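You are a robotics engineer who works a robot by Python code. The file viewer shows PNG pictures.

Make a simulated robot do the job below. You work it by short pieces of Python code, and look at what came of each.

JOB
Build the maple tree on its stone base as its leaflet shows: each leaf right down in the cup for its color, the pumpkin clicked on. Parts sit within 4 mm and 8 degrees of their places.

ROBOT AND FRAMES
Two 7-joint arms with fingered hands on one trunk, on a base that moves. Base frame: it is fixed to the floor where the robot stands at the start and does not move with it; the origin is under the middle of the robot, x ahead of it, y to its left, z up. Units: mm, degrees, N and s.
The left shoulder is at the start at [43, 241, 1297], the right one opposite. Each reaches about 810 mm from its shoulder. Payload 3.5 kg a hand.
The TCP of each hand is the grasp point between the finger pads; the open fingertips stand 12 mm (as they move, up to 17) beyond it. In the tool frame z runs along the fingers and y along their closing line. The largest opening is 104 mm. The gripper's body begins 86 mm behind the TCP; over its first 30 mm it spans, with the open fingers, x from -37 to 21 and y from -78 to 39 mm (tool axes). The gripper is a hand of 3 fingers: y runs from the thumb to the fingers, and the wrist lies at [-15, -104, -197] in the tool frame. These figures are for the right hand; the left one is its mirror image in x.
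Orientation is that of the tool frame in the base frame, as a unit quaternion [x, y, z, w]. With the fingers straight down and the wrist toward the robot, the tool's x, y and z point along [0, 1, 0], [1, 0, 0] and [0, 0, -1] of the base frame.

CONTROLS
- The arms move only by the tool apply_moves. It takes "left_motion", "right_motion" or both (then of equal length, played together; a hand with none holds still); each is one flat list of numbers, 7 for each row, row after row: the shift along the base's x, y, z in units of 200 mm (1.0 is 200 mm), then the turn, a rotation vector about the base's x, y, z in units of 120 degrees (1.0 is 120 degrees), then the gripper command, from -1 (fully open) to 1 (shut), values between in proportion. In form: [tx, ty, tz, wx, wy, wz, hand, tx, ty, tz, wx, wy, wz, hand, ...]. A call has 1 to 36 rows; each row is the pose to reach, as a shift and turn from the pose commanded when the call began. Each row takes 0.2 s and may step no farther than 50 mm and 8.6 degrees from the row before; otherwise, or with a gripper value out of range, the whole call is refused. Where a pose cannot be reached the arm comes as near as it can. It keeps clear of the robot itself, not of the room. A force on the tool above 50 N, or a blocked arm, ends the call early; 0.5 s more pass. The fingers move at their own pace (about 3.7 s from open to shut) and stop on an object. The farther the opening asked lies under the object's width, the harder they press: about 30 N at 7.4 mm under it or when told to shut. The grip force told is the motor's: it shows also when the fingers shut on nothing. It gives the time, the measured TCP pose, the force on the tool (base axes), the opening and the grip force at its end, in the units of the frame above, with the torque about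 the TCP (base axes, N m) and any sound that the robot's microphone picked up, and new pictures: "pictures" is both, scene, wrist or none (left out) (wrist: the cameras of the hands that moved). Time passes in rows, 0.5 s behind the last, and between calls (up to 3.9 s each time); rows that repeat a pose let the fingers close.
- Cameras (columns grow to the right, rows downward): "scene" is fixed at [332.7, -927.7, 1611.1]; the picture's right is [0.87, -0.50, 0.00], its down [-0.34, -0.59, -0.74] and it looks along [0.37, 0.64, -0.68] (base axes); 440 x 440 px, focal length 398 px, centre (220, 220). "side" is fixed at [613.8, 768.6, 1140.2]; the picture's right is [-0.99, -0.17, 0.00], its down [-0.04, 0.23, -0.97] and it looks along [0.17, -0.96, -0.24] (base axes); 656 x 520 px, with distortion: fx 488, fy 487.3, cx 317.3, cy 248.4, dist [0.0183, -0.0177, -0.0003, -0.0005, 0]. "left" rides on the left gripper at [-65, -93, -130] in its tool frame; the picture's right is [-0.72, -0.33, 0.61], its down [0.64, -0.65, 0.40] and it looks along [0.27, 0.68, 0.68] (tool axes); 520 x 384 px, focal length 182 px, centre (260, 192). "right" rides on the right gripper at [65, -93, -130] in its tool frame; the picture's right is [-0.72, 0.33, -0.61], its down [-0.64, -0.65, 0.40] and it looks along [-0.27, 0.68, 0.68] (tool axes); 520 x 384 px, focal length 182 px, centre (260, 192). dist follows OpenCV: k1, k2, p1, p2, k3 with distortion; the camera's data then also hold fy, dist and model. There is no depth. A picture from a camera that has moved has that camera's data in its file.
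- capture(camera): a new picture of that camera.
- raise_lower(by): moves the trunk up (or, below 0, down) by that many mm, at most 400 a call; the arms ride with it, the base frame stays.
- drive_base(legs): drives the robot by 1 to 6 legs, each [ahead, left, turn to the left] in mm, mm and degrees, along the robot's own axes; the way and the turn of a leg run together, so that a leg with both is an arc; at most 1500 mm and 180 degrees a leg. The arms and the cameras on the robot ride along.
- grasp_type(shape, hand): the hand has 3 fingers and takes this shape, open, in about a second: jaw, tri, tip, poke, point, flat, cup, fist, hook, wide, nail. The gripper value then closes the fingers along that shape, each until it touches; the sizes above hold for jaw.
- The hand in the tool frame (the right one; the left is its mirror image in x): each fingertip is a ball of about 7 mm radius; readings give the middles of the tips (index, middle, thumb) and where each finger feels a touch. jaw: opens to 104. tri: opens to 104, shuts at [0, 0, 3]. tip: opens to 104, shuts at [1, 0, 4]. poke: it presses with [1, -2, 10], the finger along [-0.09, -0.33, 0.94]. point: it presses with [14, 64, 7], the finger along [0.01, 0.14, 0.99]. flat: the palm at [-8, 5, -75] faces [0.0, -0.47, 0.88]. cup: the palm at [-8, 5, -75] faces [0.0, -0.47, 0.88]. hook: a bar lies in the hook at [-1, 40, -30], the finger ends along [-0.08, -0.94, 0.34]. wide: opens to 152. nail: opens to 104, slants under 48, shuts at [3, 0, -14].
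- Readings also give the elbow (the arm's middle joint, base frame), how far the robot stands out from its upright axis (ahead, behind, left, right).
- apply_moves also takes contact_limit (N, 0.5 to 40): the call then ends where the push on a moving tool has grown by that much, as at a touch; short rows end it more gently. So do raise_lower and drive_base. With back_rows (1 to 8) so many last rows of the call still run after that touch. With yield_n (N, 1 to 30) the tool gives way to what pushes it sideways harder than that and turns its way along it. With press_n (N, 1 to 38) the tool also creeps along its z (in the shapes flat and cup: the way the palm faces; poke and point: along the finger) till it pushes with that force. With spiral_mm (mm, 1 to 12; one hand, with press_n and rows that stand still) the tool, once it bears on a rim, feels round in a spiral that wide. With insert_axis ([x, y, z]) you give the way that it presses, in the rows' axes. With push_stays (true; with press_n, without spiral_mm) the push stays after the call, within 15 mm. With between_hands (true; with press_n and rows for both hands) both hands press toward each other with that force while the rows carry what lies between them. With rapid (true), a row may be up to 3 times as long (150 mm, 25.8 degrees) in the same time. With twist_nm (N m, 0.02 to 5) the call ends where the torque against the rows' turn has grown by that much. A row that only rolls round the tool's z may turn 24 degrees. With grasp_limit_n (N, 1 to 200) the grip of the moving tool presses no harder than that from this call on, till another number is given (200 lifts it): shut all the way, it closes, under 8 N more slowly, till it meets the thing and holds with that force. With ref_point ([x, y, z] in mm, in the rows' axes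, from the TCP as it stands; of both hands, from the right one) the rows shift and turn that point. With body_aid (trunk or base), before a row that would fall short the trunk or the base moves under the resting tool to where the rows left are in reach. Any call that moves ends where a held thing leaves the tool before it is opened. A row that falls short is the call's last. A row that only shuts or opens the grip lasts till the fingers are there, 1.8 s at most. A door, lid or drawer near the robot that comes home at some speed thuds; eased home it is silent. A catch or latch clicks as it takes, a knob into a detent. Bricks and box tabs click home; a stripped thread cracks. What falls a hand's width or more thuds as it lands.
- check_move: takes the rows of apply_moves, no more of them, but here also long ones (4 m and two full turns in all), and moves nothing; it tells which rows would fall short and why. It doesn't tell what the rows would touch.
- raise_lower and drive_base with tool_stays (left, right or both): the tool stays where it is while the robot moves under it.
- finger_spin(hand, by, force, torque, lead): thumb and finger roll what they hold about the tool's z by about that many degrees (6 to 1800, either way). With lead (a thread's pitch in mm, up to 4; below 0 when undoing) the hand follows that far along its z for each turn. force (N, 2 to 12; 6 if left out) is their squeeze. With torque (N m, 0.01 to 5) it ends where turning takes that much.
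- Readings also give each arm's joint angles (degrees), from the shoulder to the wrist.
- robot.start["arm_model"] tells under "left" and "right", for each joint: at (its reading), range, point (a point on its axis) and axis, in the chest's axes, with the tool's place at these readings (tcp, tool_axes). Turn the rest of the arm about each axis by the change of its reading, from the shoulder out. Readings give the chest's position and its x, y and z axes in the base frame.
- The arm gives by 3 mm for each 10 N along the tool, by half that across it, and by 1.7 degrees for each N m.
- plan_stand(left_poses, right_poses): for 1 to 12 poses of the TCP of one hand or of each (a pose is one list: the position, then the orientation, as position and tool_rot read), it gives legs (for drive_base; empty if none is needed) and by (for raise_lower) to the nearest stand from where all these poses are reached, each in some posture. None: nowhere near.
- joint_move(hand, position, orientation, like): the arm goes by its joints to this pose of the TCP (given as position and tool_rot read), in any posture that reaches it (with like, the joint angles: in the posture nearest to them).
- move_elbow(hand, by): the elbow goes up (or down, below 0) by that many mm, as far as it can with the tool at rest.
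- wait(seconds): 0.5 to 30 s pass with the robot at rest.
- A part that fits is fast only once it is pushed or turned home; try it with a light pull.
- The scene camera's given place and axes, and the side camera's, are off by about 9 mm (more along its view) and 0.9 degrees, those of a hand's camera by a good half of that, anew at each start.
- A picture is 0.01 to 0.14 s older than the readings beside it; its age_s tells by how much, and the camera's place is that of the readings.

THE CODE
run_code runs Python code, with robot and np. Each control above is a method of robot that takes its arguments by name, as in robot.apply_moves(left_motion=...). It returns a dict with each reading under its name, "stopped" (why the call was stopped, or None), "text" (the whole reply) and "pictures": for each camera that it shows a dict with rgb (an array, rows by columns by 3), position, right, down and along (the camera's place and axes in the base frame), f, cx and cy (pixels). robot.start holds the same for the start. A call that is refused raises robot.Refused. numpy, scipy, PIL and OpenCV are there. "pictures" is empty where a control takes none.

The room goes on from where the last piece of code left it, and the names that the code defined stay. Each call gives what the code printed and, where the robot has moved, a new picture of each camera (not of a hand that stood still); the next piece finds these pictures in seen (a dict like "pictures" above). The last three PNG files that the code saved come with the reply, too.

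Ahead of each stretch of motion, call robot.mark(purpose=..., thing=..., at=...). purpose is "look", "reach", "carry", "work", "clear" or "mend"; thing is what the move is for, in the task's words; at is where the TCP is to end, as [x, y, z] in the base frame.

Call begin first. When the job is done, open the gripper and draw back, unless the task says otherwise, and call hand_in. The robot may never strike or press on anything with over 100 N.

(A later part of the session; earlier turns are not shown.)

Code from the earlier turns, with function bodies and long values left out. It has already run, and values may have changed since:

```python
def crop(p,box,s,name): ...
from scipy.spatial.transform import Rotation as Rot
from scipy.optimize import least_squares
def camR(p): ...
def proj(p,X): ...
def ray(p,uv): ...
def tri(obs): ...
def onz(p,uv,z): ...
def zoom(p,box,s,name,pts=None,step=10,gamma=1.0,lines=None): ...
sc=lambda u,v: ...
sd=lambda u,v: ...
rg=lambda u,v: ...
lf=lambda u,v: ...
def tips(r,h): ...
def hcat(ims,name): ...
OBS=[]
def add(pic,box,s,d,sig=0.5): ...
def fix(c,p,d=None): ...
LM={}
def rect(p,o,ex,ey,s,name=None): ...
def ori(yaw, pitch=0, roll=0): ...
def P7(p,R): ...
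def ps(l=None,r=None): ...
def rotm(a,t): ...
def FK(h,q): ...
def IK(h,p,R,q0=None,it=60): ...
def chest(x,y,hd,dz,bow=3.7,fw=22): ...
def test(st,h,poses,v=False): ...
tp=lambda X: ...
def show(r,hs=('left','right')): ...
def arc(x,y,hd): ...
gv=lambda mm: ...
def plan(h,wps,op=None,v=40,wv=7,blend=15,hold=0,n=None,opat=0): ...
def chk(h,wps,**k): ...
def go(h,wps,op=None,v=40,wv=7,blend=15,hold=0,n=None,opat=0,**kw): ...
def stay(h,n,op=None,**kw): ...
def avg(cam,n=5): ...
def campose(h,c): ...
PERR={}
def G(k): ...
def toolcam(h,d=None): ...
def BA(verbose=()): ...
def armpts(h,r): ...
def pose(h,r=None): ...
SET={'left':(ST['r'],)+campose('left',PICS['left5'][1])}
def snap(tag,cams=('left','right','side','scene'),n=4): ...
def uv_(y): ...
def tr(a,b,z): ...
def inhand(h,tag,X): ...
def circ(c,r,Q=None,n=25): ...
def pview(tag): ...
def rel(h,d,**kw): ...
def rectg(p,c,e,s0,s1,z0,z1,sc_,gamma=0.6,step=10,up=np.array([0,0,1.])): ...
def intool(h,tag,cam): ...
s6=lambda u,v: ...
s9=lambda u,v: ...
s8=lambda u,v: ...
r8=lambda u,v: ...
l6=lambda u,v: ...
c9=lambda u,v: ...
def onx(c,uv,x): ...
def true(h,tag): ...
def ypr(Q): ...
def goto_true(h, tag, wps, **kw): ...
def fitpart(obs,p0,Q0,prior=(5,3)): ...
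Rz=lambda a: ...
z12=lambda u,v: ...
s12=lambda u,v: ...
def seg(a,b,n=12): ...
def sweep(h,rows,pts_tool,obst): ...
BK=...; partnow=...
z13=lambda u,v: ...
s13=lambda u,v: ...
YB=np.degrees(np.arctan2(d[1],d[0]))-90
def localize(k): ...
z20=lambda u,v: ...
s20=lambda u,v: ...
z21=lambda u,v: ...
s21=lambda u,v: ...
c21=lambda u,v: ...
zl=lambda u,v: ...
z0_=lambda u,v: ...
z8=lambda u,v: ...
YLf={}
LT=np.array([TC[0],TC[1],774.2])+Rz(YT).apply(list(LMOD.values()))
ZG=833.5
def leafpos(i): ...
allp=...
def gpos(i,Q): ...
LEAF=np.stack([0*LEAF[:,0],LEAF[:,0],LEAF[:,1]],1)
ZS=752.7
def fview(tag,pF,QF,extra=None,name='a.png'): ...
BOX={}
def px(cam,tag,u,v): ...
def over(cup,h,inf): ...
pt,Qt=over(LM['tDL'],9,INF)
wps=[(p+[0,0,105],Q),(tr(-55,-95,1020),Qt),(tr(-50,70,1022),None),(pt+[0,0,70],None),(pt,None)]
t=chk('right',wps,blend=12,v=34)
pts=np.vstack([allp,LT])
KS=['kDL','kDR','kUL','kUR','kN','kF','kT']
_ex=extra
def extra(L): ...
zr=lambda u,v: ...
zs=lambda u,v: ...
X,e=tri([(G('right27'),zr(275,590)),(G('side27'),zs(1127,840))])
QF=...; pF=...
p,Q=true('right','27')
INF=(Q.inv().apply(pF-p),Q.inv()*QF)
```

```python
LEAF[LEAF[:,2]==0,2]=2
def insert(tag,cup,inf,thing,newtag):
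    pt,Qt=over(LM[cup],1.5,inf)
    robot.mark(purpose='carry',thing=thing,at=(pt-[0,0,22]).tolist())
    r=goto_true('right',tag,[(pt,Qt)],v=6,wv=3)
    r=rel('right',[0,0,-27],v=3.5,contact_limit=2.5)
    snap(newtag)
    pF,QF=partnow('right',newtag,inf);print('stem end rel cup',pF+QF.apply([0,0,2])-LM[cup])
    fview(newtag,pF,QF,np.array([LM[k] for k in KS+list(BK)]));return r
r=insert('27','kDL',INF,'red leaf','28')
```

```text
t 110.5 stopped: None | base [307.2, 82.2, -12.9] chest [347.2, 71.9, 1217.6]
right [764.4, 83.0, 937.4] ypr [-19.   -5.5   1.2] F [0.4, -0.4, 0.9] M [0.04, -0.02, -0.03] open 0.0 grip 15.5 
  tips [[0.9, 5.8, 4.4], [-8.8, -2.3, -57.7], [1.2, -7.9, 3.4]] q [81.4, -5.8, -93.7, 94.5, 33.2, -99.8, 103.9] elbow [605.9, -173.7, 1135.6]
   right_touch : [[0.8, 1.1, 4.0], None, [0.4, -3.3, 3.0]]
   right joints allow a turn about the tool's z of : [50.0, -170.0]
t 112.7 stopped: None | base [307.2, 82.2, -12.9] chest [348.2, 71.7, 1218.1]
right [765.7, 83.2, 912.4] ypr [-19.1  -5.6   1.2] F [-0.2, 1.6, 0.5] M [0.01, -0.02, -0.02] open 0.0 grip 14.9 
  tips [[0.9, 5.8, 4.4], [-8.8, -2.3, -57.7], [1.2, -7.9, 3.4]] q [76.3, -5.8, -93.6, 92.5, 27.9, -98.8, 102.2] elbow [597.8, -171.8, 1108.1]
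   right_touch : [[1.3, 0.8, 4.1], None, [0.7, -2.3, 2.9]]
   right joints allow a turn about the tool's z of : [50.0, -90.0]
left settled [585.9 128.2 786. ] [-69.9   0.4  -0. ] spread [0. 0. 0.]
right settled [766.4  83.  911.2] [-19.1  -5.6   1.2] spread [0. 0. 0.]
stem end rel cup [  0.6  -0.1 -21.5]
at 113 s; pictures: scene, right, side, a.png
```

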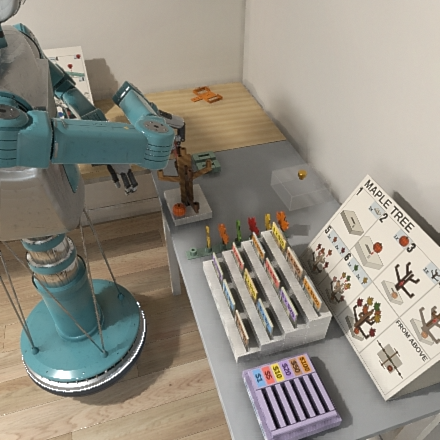

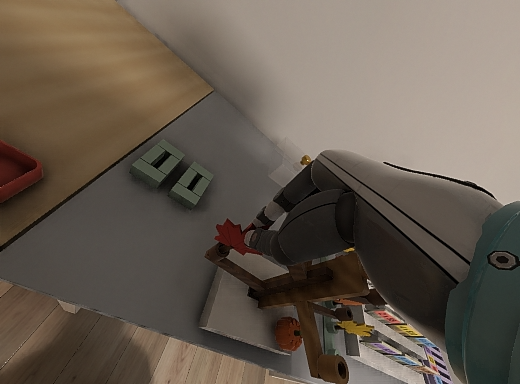

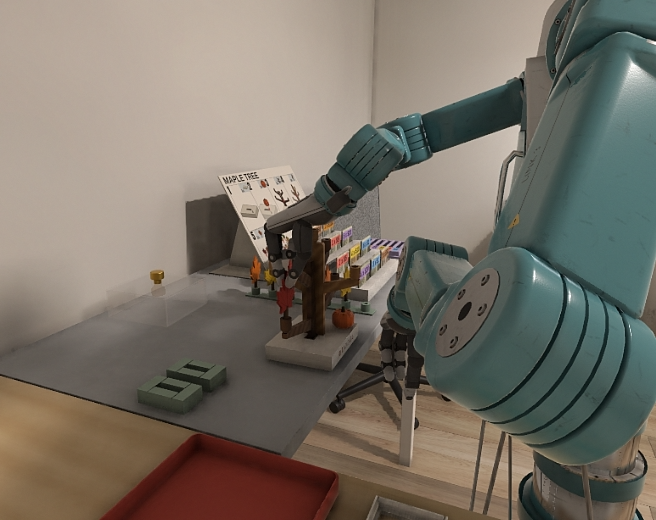

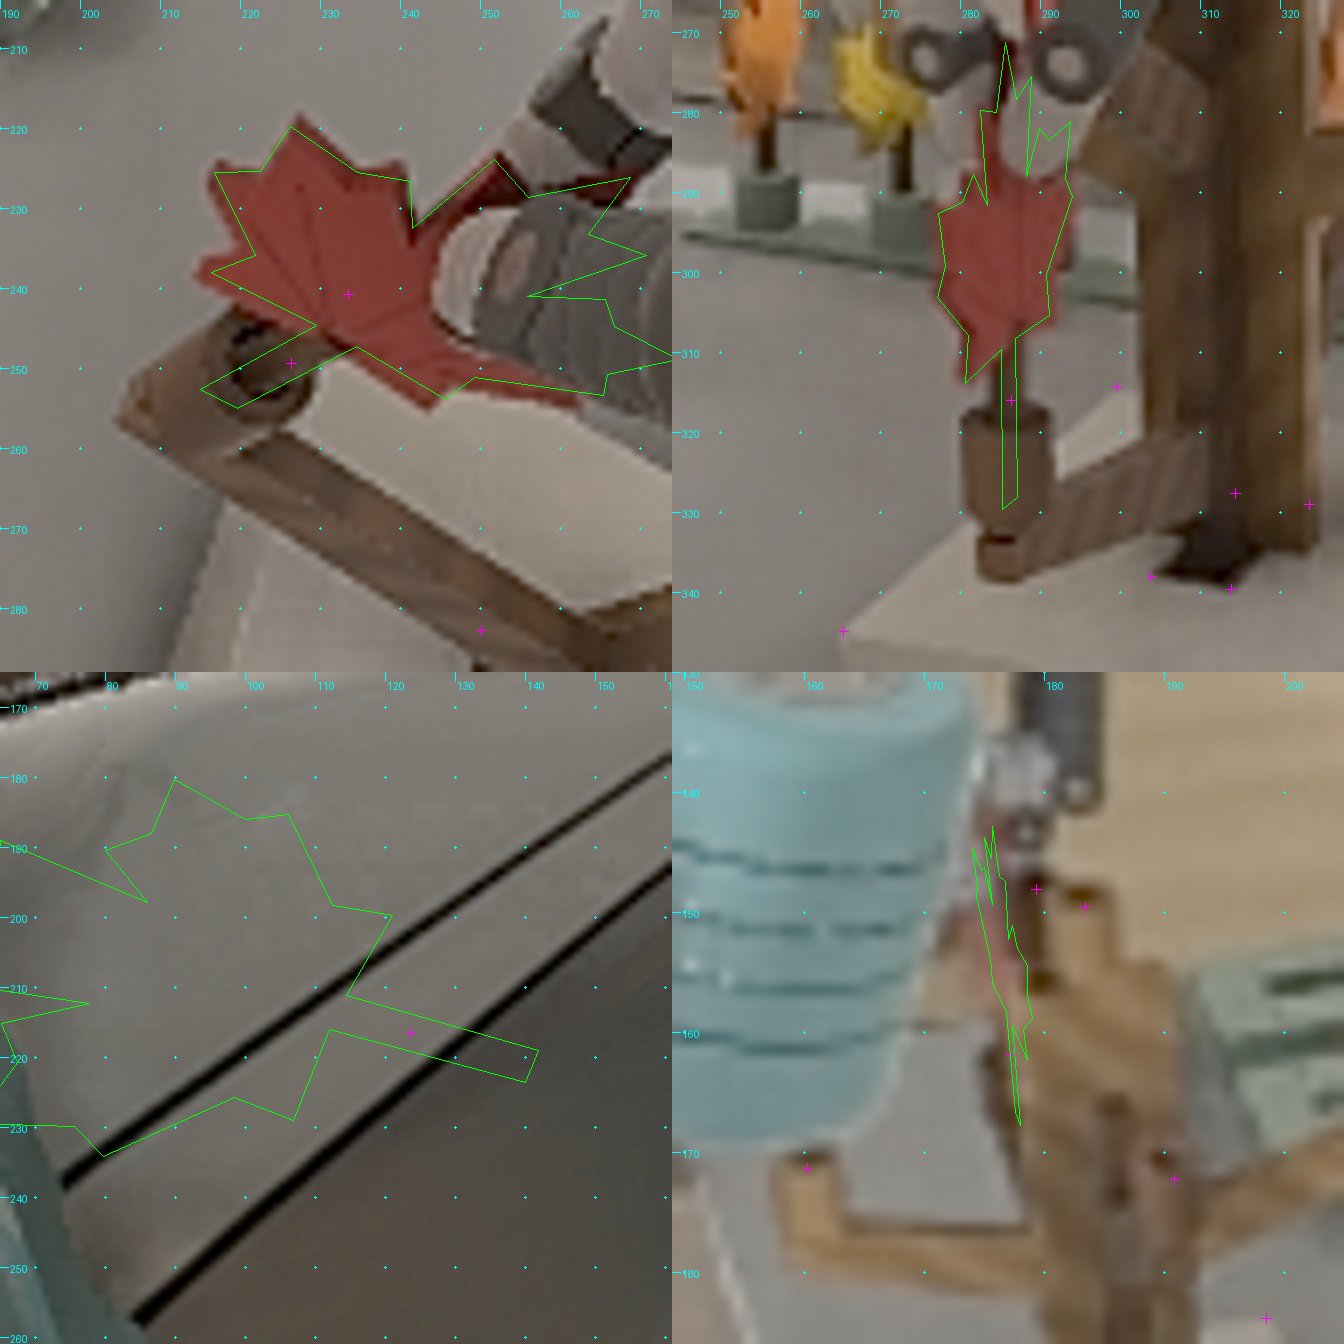

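```python
def gpose(i):
    Q=Rz(YLf[i])*INF[1].inv();return leafpos(i)+[0,0,ZG]-Q.apply([0.0,-1.3,0]),Q
def release_and_next(thing,i,name,tag,via,up=0.,zup=1003):
    p,Q=pose('right');g,Qg=gpose(i)
    wps=[(np.array([p[0],p[1],zup]),Q)]+via+[(g+[0,0,75],Qg),(g+[0,0,34],Qg)]
    t=chk('right',wps+[(g,Qg)],blend=12,v=38);print(t[:200])
    if not t.startswith('every'): return
    robot.mark(purpose='clear',thing=thing,at=[p[0],p[1],zup])
    if up: r=rel('right',[0,0,up],n=1)
    r=stay('right',1,op=20)
    robot.mark(purpose='reach',thing=name,at=g.tolist())
    r=go('right',wps,blend=12,v=38)
    snap(tag)
    pts=np.vstack([allp[12:],[LM[k] for k in KS],inhand('right',tag,r['right_fingertips'])])
    hcat([zoom(G('right'+tag),(185,190,285,280),7,None,pts=pts,gamma=0.6,lines=[leafpos(i)+[0,0,ZS]+Rz(YLf[i]).apply(LEAF)]),treeview('side',tag)],'a.png');return r
DEPTH=18.
def seated(k): return LM[k]+[0,0,-DEPTH-2]+Rz(YB).apply(LEAF)
DONE=['kDL']
def treeview(cam,tag,s=None,name=None,ol=True):
    b,s0={'side':((255,170,385,345),5),'scene':((145,115,225,215),9),'left':((0,0,220,200),5)}[cam]
    return zoom(G(cam+tag),b,s or s0,name,pts=np.array([LM[k] for k in KS]) if ol else None,gamma=0.6,lines=[seated(k) for k in DONE] if ol else None)
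r=release_and_next('red leaf',7,'orange leaf','29',[(np.array([860,-110,1000.]),None)],up=3)
```

```text
every row is in reach
right fingertips at the last pose, as now bent (base frame): [[929.0, -285.0, 829.0], [915.0, -294.0, 890.0], [916.0, -284.0, 829.0]]
t 113.3 stopped: None | base [307.2, 82.2, -12.9] chest [348.3, 71.7, 1218.0]
right [766.9, 81.3, 914.5] ypr [-19.   -5.5   1. ] F [-1.3, -0.4, 0.2] M [0.01, -0.02, 0.01] open 0.0 grip 14.7 
  tips [[0.9, 5.8, 4.4], [-8.8, -2.3, -57.7], [1.2, -7.9, 3.4]] q [76.6, -5.7, -93.4, 92.8, 28.1, -99.1, 102.1] elbow [597.2, -171.8, 1108.0]
   right_touch : [[1.6, 0.9, 3.7], None, [0.8, -3.1, 3.2]]
   right joints allow a turn about the tool's z of : [50.0, -170.0]
t 114.8 stopped: None | base [307.2, 82.2, -12.9] chest [348.2, 71.6, 1218.0]
right [766.9, 81.5, 914.6] ypr [-19.1  -5.6   1.2] F [-0.6, -0.1, 0.2] M [-0.01, -0.06, 0.0] open 20.8 grip 0.1 
  tips [[0.2, 18.0, 3.9], [-9.5, -4.6, -48.0], [0.3, -18.7, 2.7]] q [76.6, -5.7, -93.4, 92.8, 28.1, -99.1, 102.1] elbow [597.2, -171.8, 1108.0]
   left_mean force : [-0.02, -0.05, -0.14]
   right_mean force : [0.15, -0.09, -0.03]
   right joints allow a turn about the tool's z of : [50.0, -170.0]
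t 118.6 stopped: None | base [307.2, 82.2, -12.9] chest [348.2, 71.6, 1217.9]
right [920.9, -284.6, 868.0] ypr [-9.5 -5.8  0.8] F [-0.4, 0.3, 0.9] M [0.04, 0.02, 0.0] open 20.0 grip 0.2 
  tips [[-0.5, 17.6, 4.1], [-7.7, -3.7, -47.9], [0.3, -18.7, 2.7]] q [77.8, 31.1, -88.4, 64.0, 48.1, -41.0, 48.0] elbow [535.6, -352.3, 1125.8]
   right joints allow a turn about the tool's z of : [70.0, -10.0]
left settled [585.8 128.2 786. ] [-69.9   0.4  -0. ] spread [0. 0. 0.]
right settled [ 920.3 -284.3  866.5] [-9.4 -5.8  1. ] spread [0. 0. 0.]
at 119 s; pictures: scene, right, side, a.png
```

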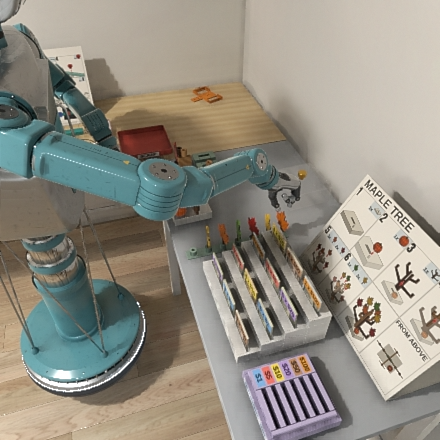

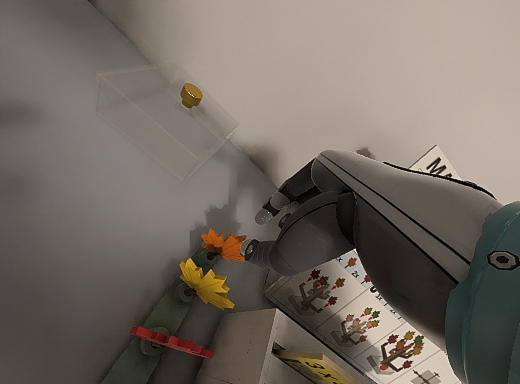

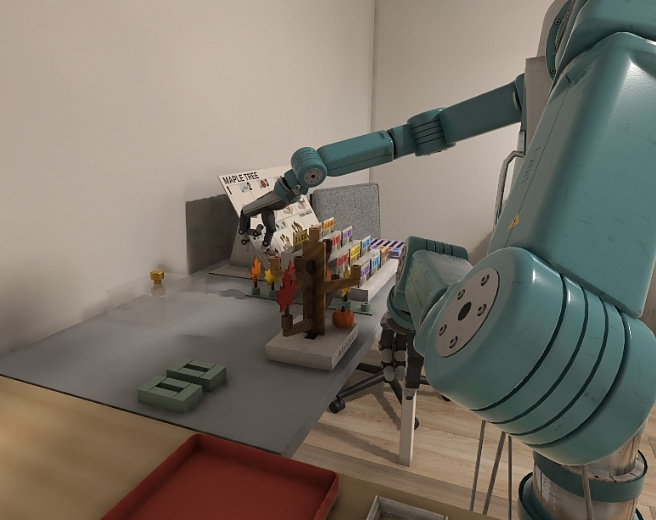

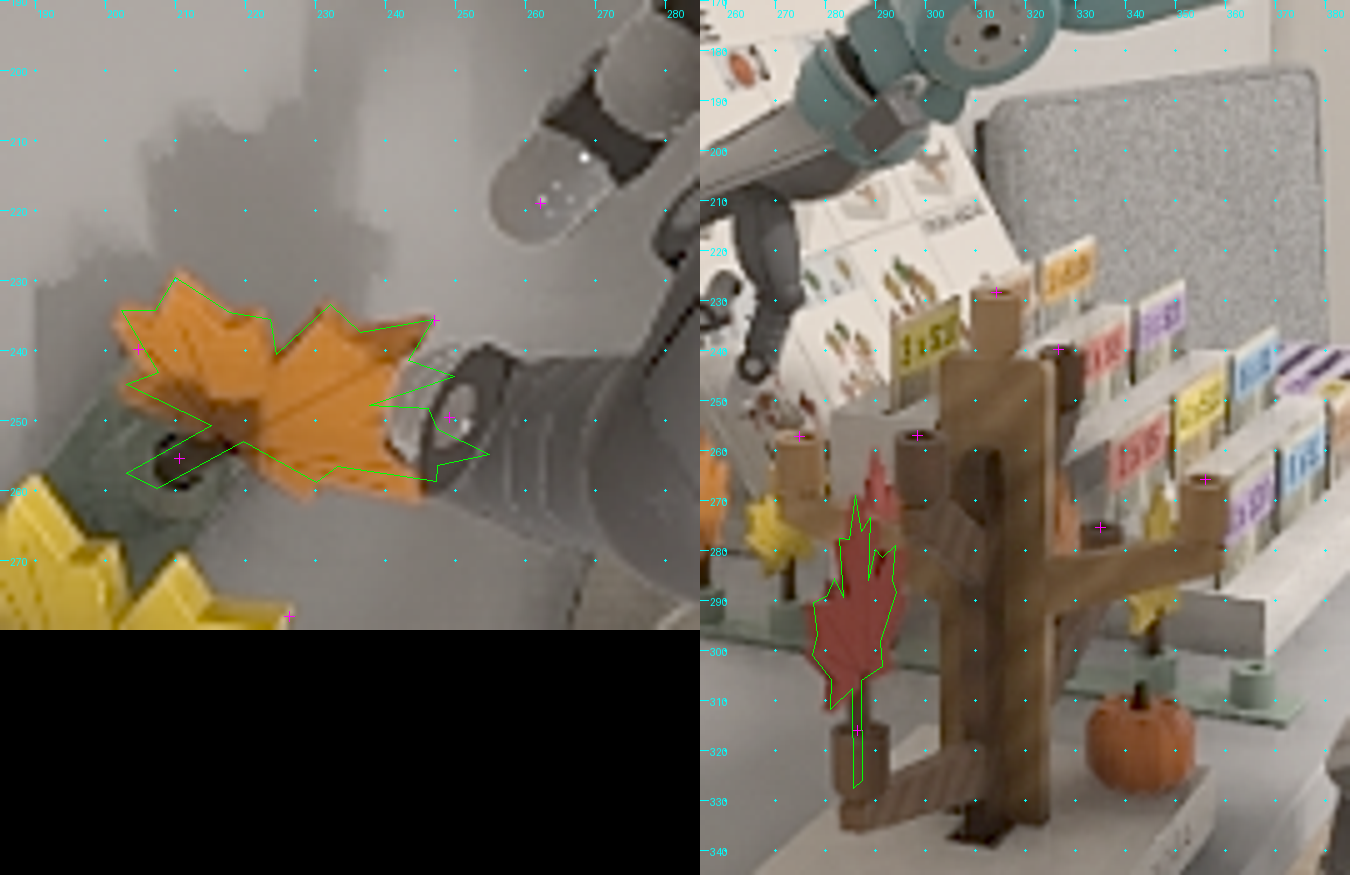

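```python
def pick_and_carry(i,name,cup,via,tag,zlift=938,hi=45):
    g,Qg=gpose(i);pt,Qt=over(LM[cup],6,INF)
    wps=[(np.array([g[0],g[1],zlift]),Qg)]+[(v,Qt) for v in via]+[(pt+[0,0,hi],Qt),(pt,Qt)]
    t=chk('right',[(g,Qg)]+wps+[(pt-[0,0,28],Qt)],blend=10,v=38);print(t[:200])
    if not t.startswith('every'): return
    robot.mark(purpose='reach',thing=name,at=g.tolist())
    r=go('right',[(g,Qg)],v=12)
    if r['stopped'] or 'right_touch' in r: print('STOP');return r
    r=stay('right',1,op=0,grasp_limit_n=15)
    tch=r.get('right_touch')
    if not tch or tch[0] is None or tch[2] is None: print('NO GRIP');return r
    robot.mark(purpose='carry',thing=name,at=(pt-[0,0,26]).tolist())
    p,Q=pose('right')
    r=go('right',[(p+[0,0,24],Q)],v=12)
    if r['stopped']: return r
    SET['right']=(r,)+campose('right',robot.capture(camera='right')['pictures']['right'])
    r=go('right',wps,blend=10,v=34)
    snap(tag);bigview(tag,cup);return r
def bigview(tag,cup,inf=None):
    pF,QF=partnow('right',tag,inf or INF);pts=np.array([LM[k] for k in KS+list(BK)]);ln=[pF+QF.apply(LEAF)]
    uv=proj(G('side'+tag),pF+QF.apply([0,0,40]));b=(int(uv[0])-20,int(uv[1])-38,int(uv[0])+20,int(uv[1])+38);BOX['S'+tag]=b
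    hcat([zoom(G('right'+tag),(198,212,258,278),14,None,gamma=0.55,step=5,pts=pts,lines=ln),zoom(G('side'+tag),b,13,None,gamma=0.55,step=5,pts=pts,lines=ln)],'a.png')
    ims=[]
    for cam,hw,s in(('left',48,7),('scene',28,12)):
        p=G(cam+tag);uv=proj(p,pF+QF.apply([0,0,25]));u,v=int(uv[0]),int(uv[1]);b=(u-hw,v-hw,u+hw,v+hw);BOX[cam+tag]=(b,s);ims.append(zoom(p,b,s,None,pts=pts,gamma=0.6,lines=ln))
    hcat(ims,'b.png')
def zS(tag,u,v): b=BOX['S'+tag];return np.array([b[0]+(u-840)/13,b[1]+v/13])
r=pick_and_carry(7,'orange leaf','kF',[],'30',hi=30)
```

```text
every row is in reach
right fingertips at the last pose, as now bent (base frame): [[834.0, -49.0, 968.0], [807.0, -49.0, 1018.0], [801.0, -37.0, 966.0]]
t 119.9 stopped: None | base [307.2, 82.2, -12.9] chest [348.3, 71.6, 1217.9]
right [925.4, -283.1, 833.1] ypr [-9.5 -5.6  0.8] F [0.1, 0.5, -0.8] M [-0.01, 0.03, 0.0] open 20.0 grip 0.0 
  tips [[-0.5, 17.6, 4.1], [-7.7, -3.7, -47.9], [0.3, -18.7, 2.7]] q [74.5, 27.4, -88.2, 56.7, 47.3, -36.6, 46.7] elbow [543.3, -334.9, 1109.6]
   right joints allow a turn about the tool's z of : [60.0, -10.0]
t 121.6 stopped: None | base [307.2, 82.2, -12.9] chest [348.3, 71.6, 1217.9]
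right [925.4, -283.1, 833.2] ypr [-9.5 -5.6  0.8] F [0.2, -0.4, 0.9] M [-0.02, 0.02, -0.03] open 0.2 grip 14.7 
  tips [[1.9, 3.9, 4.3], [-7.9, -3.8, -52.9], [-0.3, -9.1, 3.1]] q [74.5, 27.4, -88.2, 56.8, 47.2, -36.6, 46.7] elbow [543.3, -334.9, 1109.6]
   left_mean force : [-0.14, -0.02, 0.11]
   right_mean force : [0.05, 0.02, -0.01]
   right_touch : [[0.7, -0.3, 3.3], None, [0.4, -4.1, 2.7]]
   right joints allow a turn about the tool's z of : [60.0, -10.0]
t 122.8 stopped: None | base [307.2, 82.2, -12.9] chest [348.2, 73.2, 1219.5]
right [925.5, -282.6, 857.6] ypr [-9.6 -5.4  1. ] F [0.3, -1.0, -0.4] M [-0.02, 0.02, -0.01] open 0.2 grip 15.1 
  tips [[1.9, 3.9, 4.3], [-8.3, -3.2, -57.7], [-0.3, -9.1, 3.1]] q [77.5, 29.0, -89.5, 60.1, 49.7, -39.2, 46.9] elbow [543.4, -342.8, 1124.8]
   right_touch : [[1.0, 0.5, 3.6], None, [0.2, -3.9, 3.2]]
   right joints allow a turn about the tool's z of : [60.0, -10.0]
t 125.9 stopped: None | base [307.2, 82.2, -12.9] chest [349.5, 72.5, 1218.1]
right [816.6, -45.7, 998.3] ypr [-19.2  -5.8   1.1] F [0.2, 1.3, 0.1] M [-0.02, -0.08, -0.02] open 0.2 grip 14.7 
  tips [[1.9, 3.9, 4.3], [-8.5, -2.3, -58.1], [-0.3, -9.1, 3.1]] q [89.8, 14.9, -88.2, 102.7, 40.5, -92.8, 92.4] elbow [593.6, -281.3, 1181.5]
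   right_touch : [[1.0, -0.4, 4.2], None, [1.0, -3.8, 3.4]]
   right joints allow a turn about the tool's z of : [110.0, -160.0]
left settled [585.9 128.2 786. ] [-69.9   0.4  -0. ] spread [0. 0. 0.]
right settled [816.7 -42.7 997.4] [-19.2  -5.9   1.1] spread [0. 0. 0.]
at 126 s; pictures: scene, right, side, a.png, b.png
```

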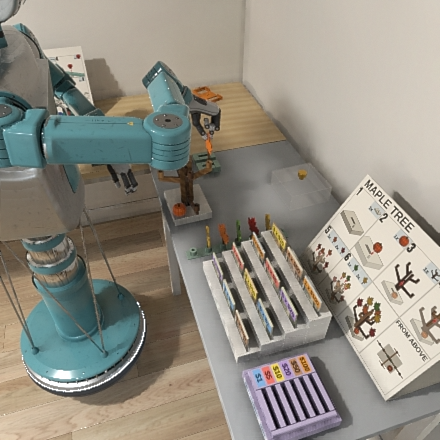

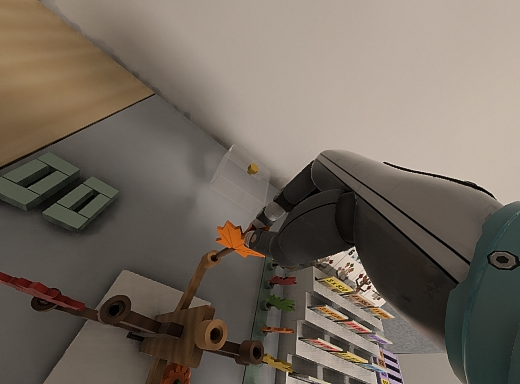

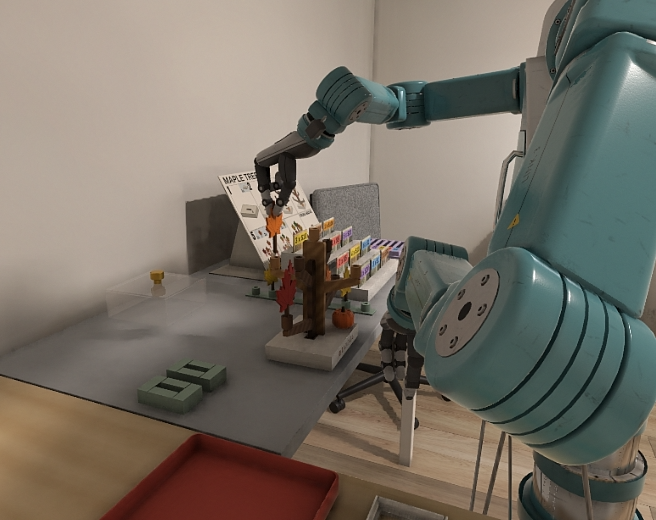

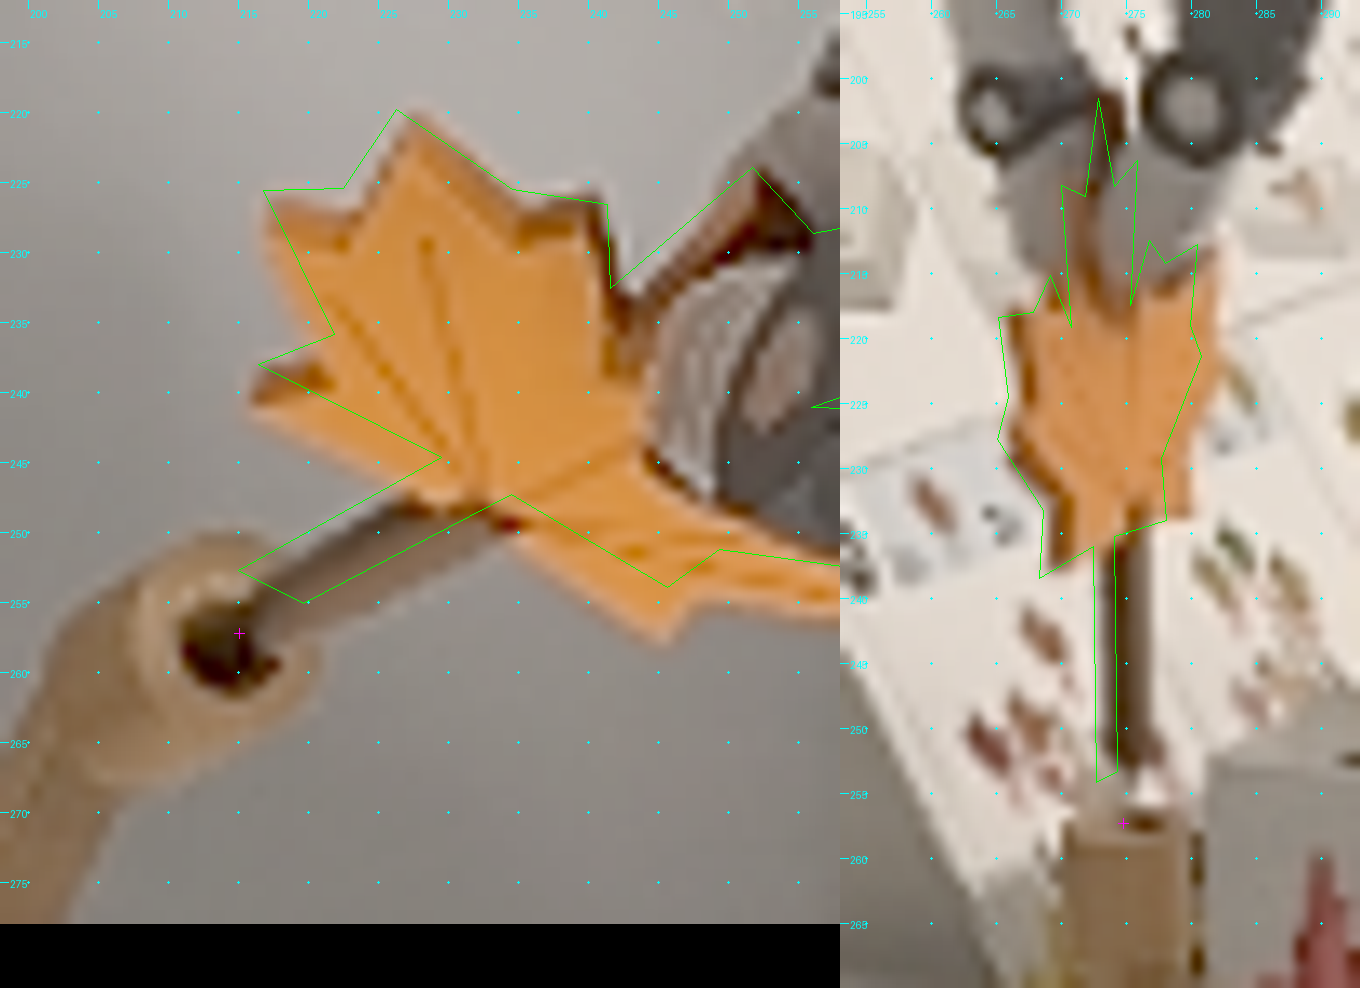

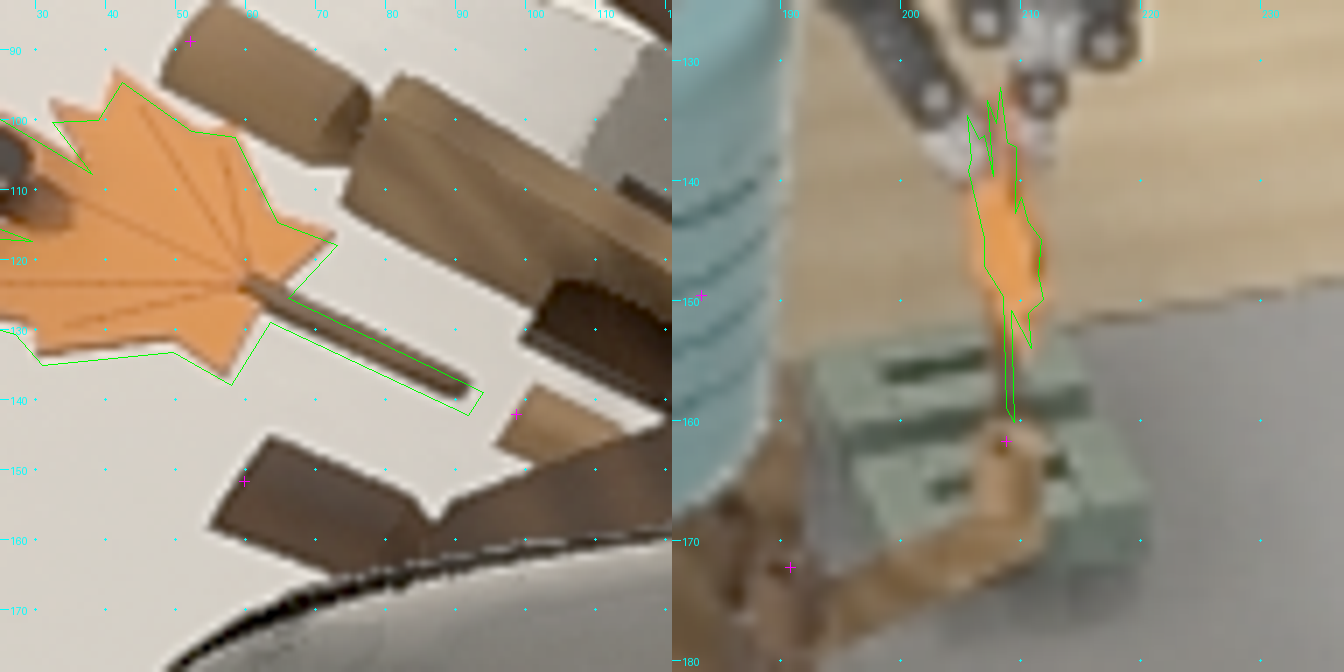

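```python
FEAT=dict(A=(0,30,71),B=(0,31,55),C=(0,19.5,34),D=(-2,-19.5,34),E=(0,11.5,85.5),S=(0,0,2),T=(0,0,95.5),Cr=(0,-19.5,34),Ar=(0,-30,71),Br=(0,-31,55))
def fitleaf(tag,R_={},S_={},L_={},C_={}):
    ob=[(G('right'+tag),FEAT[k],zr(*v),.5 if k=='S' else .7) for k,v in R_.items()]+[(G('side'+tag),FEAT[k],zS(tag,*v),.3 if k=='S' else .5) for k,v in S_.items()]
    ob+=[(G('left'+tag),FEAT[k],px('left',tag,*v),.6) for k,v in L_.items()]+[(G('scene'+tag),FEAT[k],px('scene',tag,*v),.5) for k,v in C_.items()]
    pF,QF=fitpart(ob,*partnow('right',tag,INF),prior=(6,4))
    p,Q=true('right',tag);inf=(Q.inv().apply(pF-p),Q.inv()*QF);print(inf[0],(ori(0)*inf[1]).as_euler('ZYX',degrees=True));return inf
def fitcup(tag,k,obs):
    X0=LM[k].copy();s=least_squares(lambda X:np.concatenate([(proj(G(c+tag),X)-uv)/0.5 for c,uv in obs]+[(X-X0)/2.]),X0);LM[k]=s.x;print(k,s.x,'moved',s.x-X0)
def insert(tag,cup,inf,thing,newtag):
    pF,QF=partnow('right',tag,inf);print('stem end rel cup before',pF+QF.apply([0,0,2])-LM[cup])
    pt,Qt=over(LM[cup],0.5,inf);end=pt-[0,0,21.2]
    robot.mark(purpose='carry',thing=thing,at=end.tolist())
    r=goto_true('right',tag,[(pt,Qt),(end,Qt)],v=3.5,wv=1.5,blend=0.7,contact_limit=2.5)
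    snap(newtag)
    pF,QF=partnow('right',newtag,inf);print('stem end rel cup',pF+QF.apply([0,0,2])-LM[cup])
    bigview(newtag,cup,inf);return r
PERR['left30']=PERR['left24']
inf=fitleaf('30',dict(A=(417,122),B=(266,220),C=(254,384),D=(665,646),E=(758,180),S=(280,612)),dict(S=(1127,768),T=(1108,88),C=(1057,573),A=(1012,306),Cr=(1186,520),Ar=(1210,245)),dict(S=(468,388),C=(226,376),A=(40,355),Cr=(335,235),Ar=(117,68)))
fitcup('30','kF',[('right',zr(228,643)),('side',zS('30',1125,822)),('left',px('left','30',516,414))])
```

```text
fit [815.6 -48.5 914.9] ypr [-15.59, -0.5, -3.87] sd [0.37, 0.41, 0.19, 0.36, 0.42, 0.71] res [ -2.6  -0.2   1.   -1.5   3.2   0.4   2.4   0.2  -2.4  -0.3   5.3   1.7   0.1   2.9  -1.4   3.9  -1.8   3.3  -3.1   5.8   0.2  -0.    0.6  -0.2
   6.9   0.5   8.3   2.  -21.1  -8.    3.4  -0.1   1.9   1.7]
[-7.4 -7.7 82.1] [ 3.5  5.5 -4.6]
kF [814.1 -43.  911.9] moved [-0.8  0.6  0.1]
at 126 s; pictures: none, as the robot has not moved
```

```python
inf=fitleaf('30',dict(A=(417,122),B=(266,220),C=(254,384),D=(665,646),E=(758,180),S=(280,612)),dict(S=(1127,768),T=(1108,88),C=(1057,573),A=(1012,306),Cr=(1186,520),Ar=(1210,245)),dict(S=(468,388),C=(226,376),B=(40,355),Cr=(335,235),Ar=(117,68)))
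pF,QF=partnow('right','30',inf);d=pF-LM['kF'];print(d)
if np.linalg.norm(d[:2])<3: r=insert('30','kF',inf,'orange leaf','31')
```

```text
fit [814.2 -43.2 917.7] ypr [-12.58, 0.37, -0.28] sd [0.37, 0.4, 0.19, 0.35, 0.4, 0.69] res [-0.9  0.6  0.8 -1.   1.2  0.5  0.7 -0.5  1.   0.6 -0.5  0.8  0.1  0.4  0.5  0.4 -0.2 -0.3 -0.1  0.6 -0.1 -1.1  0.5 -1.4  1.3  1.8  0.2  0.4 -0.9
  0.8 -0.4  0.3 -0.2  0.9]
[ -2.7 -10.4  79. ] [ 6.5  6.4 -0.6]
[ 0.1 -0.1  5.8]
stem end rel cup before [ 0.1 -0.1  7.8]
t 128.4 stopped: None | base [307.2, 82.2, -12.9] chest [349.5, 72.5, 1218.2]
right [814.6, -45.7, 971.7] ypr [-18.2  -6.1   1.6] F [0.6, 0.3, 0.5] M [0.02, -0.02, -0.04] open 0.2 grip 14.7 
  tips [[1.9, 3.9, 4.3], [-8.5, -2.3, -58.1], [-0.3, -9.1, 3.1]] q [86.8, 15.9, -89.9, 103.0, 37.0, -90.0, 93.0] elbow [588.6, -285.5, 1167.1]
   right_touch : [[0.9, 0.1, 4.1], None, [1.0, -3.5, 3.4]]
   right joints allow a turn about the tool's z of : [110.0, -160.0]
left settled [585.8 128.1 786. ] [-69.9   0.4  -0. ] spread [0. 0. 0.]
right settled [814.7 -45.6 970.6] [-18.2  -6.    1.7] spread [0. 0. 0.]
stem end rel cup [ -1.5  -2.3 -19.1]
at 128 s; pictures: scene, right, side, a.png, b.png
```

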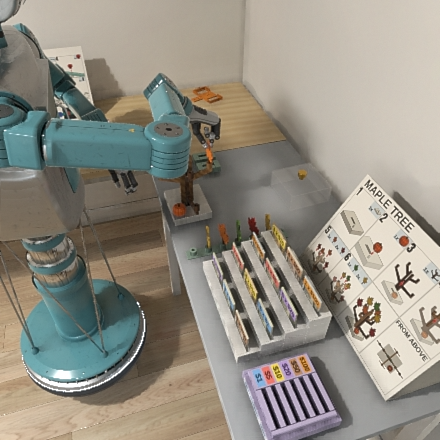

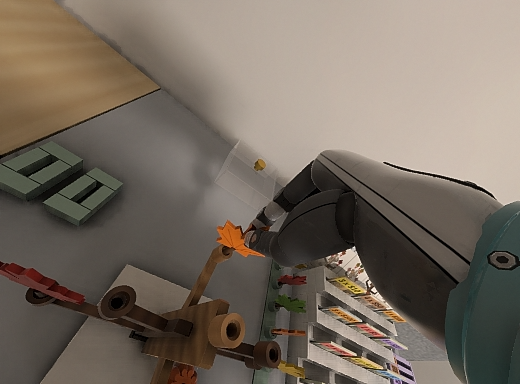

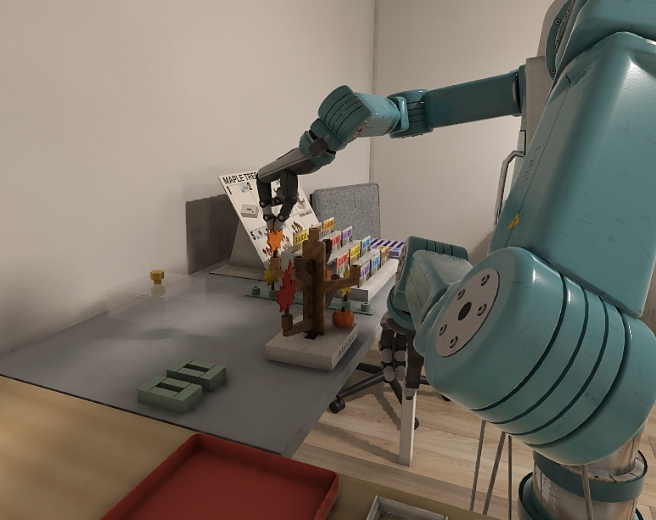

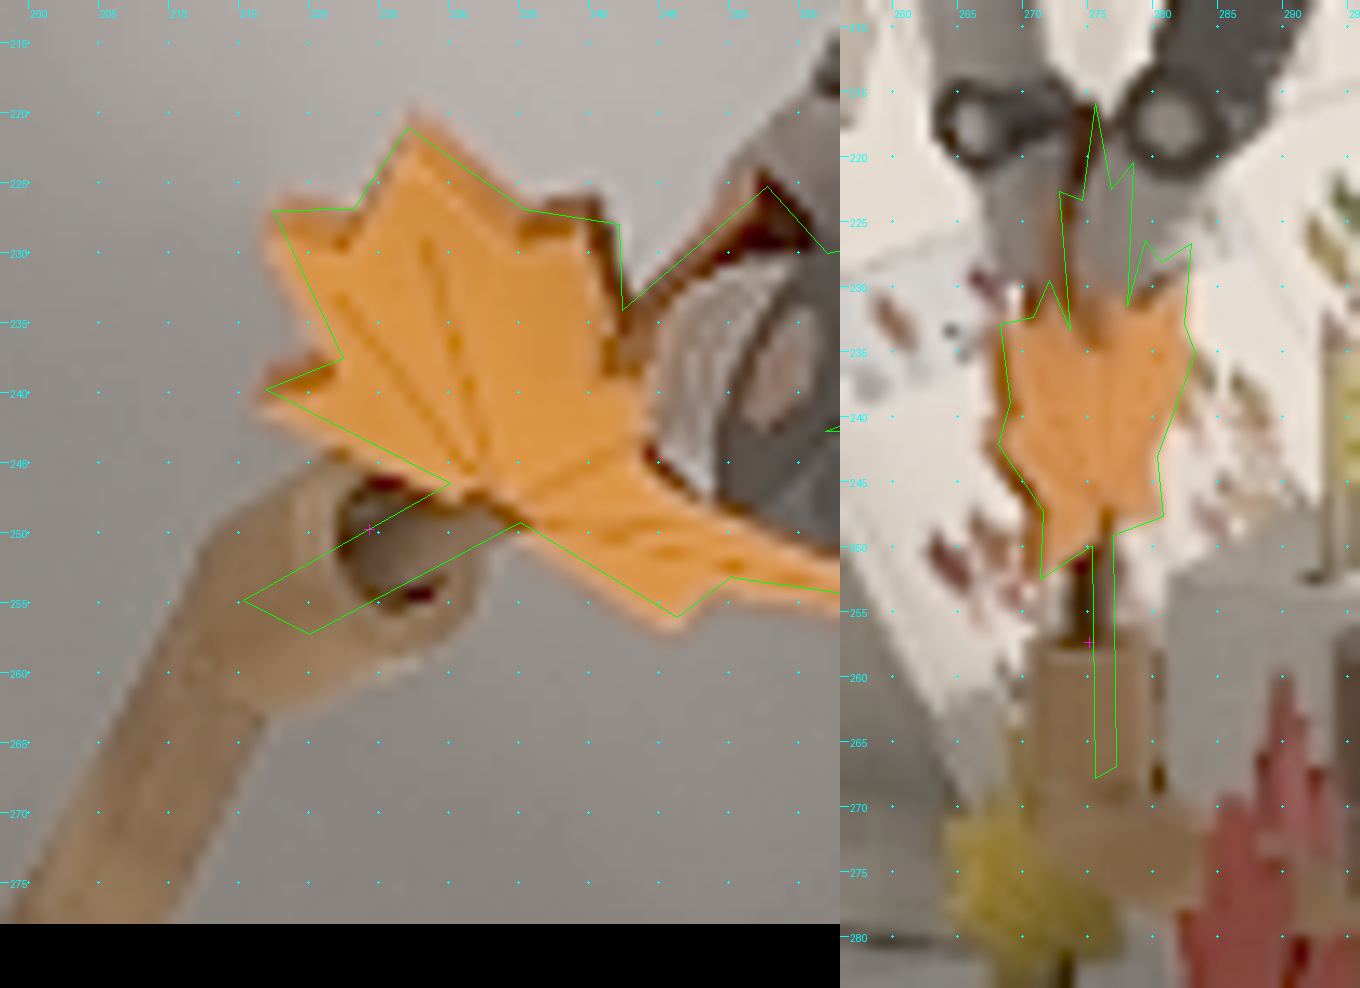

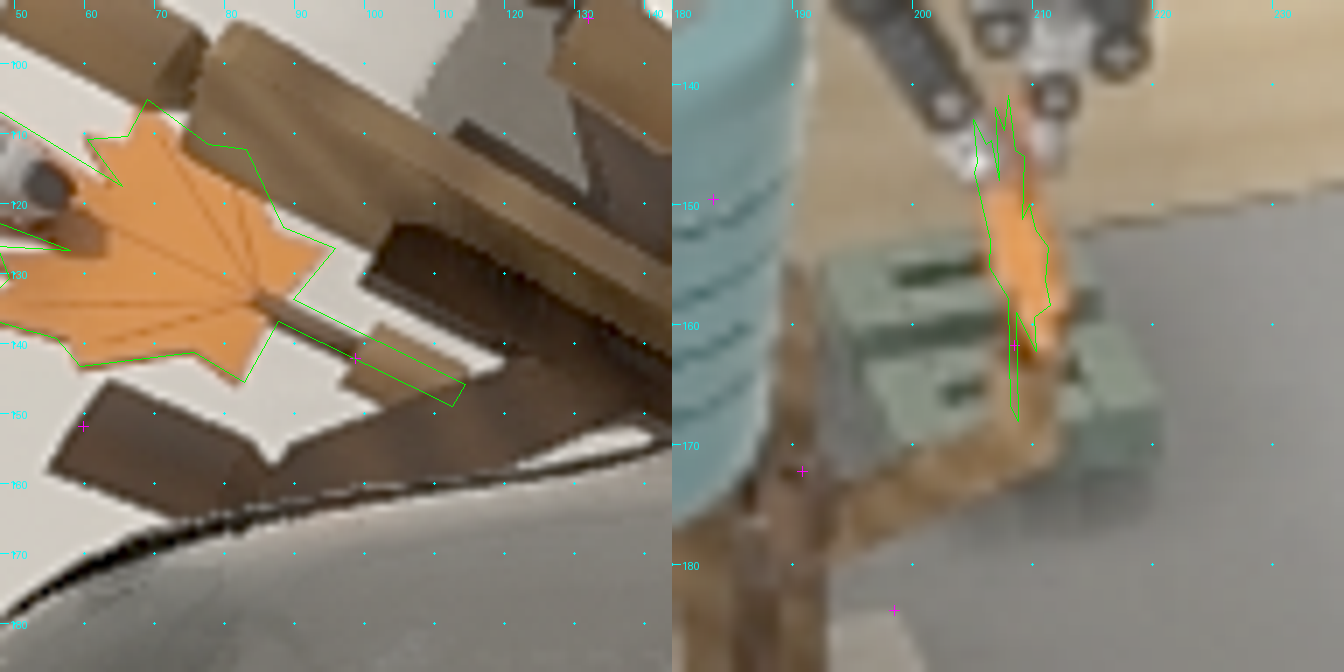

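```python
INFS=[INF,inf]
def meaninf(): return (np.mean([a[0] for a in INFS],0),Rot.concatenate([a[1] for a in INFS]).mean())
INF=meaninf();DONE.append('kF')
r=release_and_next('orange leaf',5,'red leaf','32',[(np.array([828,-130,1005.]),None)],zup=1022)
treeview('left','32',6,'b.png')
```

```text
every row is in reach
right fingertips at the last pose, as now bent (base frame): [[842.0, -261.0, 832.0], [828.0, -270.0, 894.0], [829.0, -261.0, 831.0]]
t 130.0 stopped: None | base [307.2, 82.2, -12.9] chest [349.5, 72.4, 1218.1]
right [814.2, -45.5, 972.1] ypr [-18.2  -6.    1.5] F [-0.4, 0.3, 0.3] M [0.02, 0.0, 0.03] open 22.2 grip 0.0 
  tips [[0.3, 16.8, 4.5], [-8.6, -5.2, -48.2], [0.1, -18.4, 4.2]] q [86.8, 15.9, -90.0, 103.0, 37.0, -90.0, 93.0] elbow [588.6, -285.5, 1167.1]
   left_mean force : [-0.06, -0.53, -0.32]
   right_mean force : [0.06, 0.26, 0.43]
   right joints allow a turn about the tool's z of : [110.0, -160.0]
t 133.0 stopped: None | base [307.2, 82.2, -12.9] chest [349.5, 72.5, 1218.3]
right [838.6, -263.2, 867.9] ypr [-8.7 -6.2  1.2] F [-0.1, -0.4, -0.5] M [0.0, 0.02, -0.02] open 22.4 grip 0.0 
  tips [[0.3, 16.8, 4.5], [-8.6, -3.8, -47.3], [0.1, -18.4, 4.2]] q [76.5, 45.1, -92.1, 93.3, 34.4, -48.6, 66.7] elbow [481.8, -402.7, 1136.2]
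   right joints allow a turn about the tool's z of : [120.0, -30.0]
left settled [585.8 128.1 786. ] [-69.9   0.4  -0.1] spread [0. 0. 0.]
right settled [ 836.4 -264.3  867. ] [-8.8 -6.1  1.3] spread [0. 0. 0.]
at 133 s; pictures: scene, right, side, a.png, b.png
```

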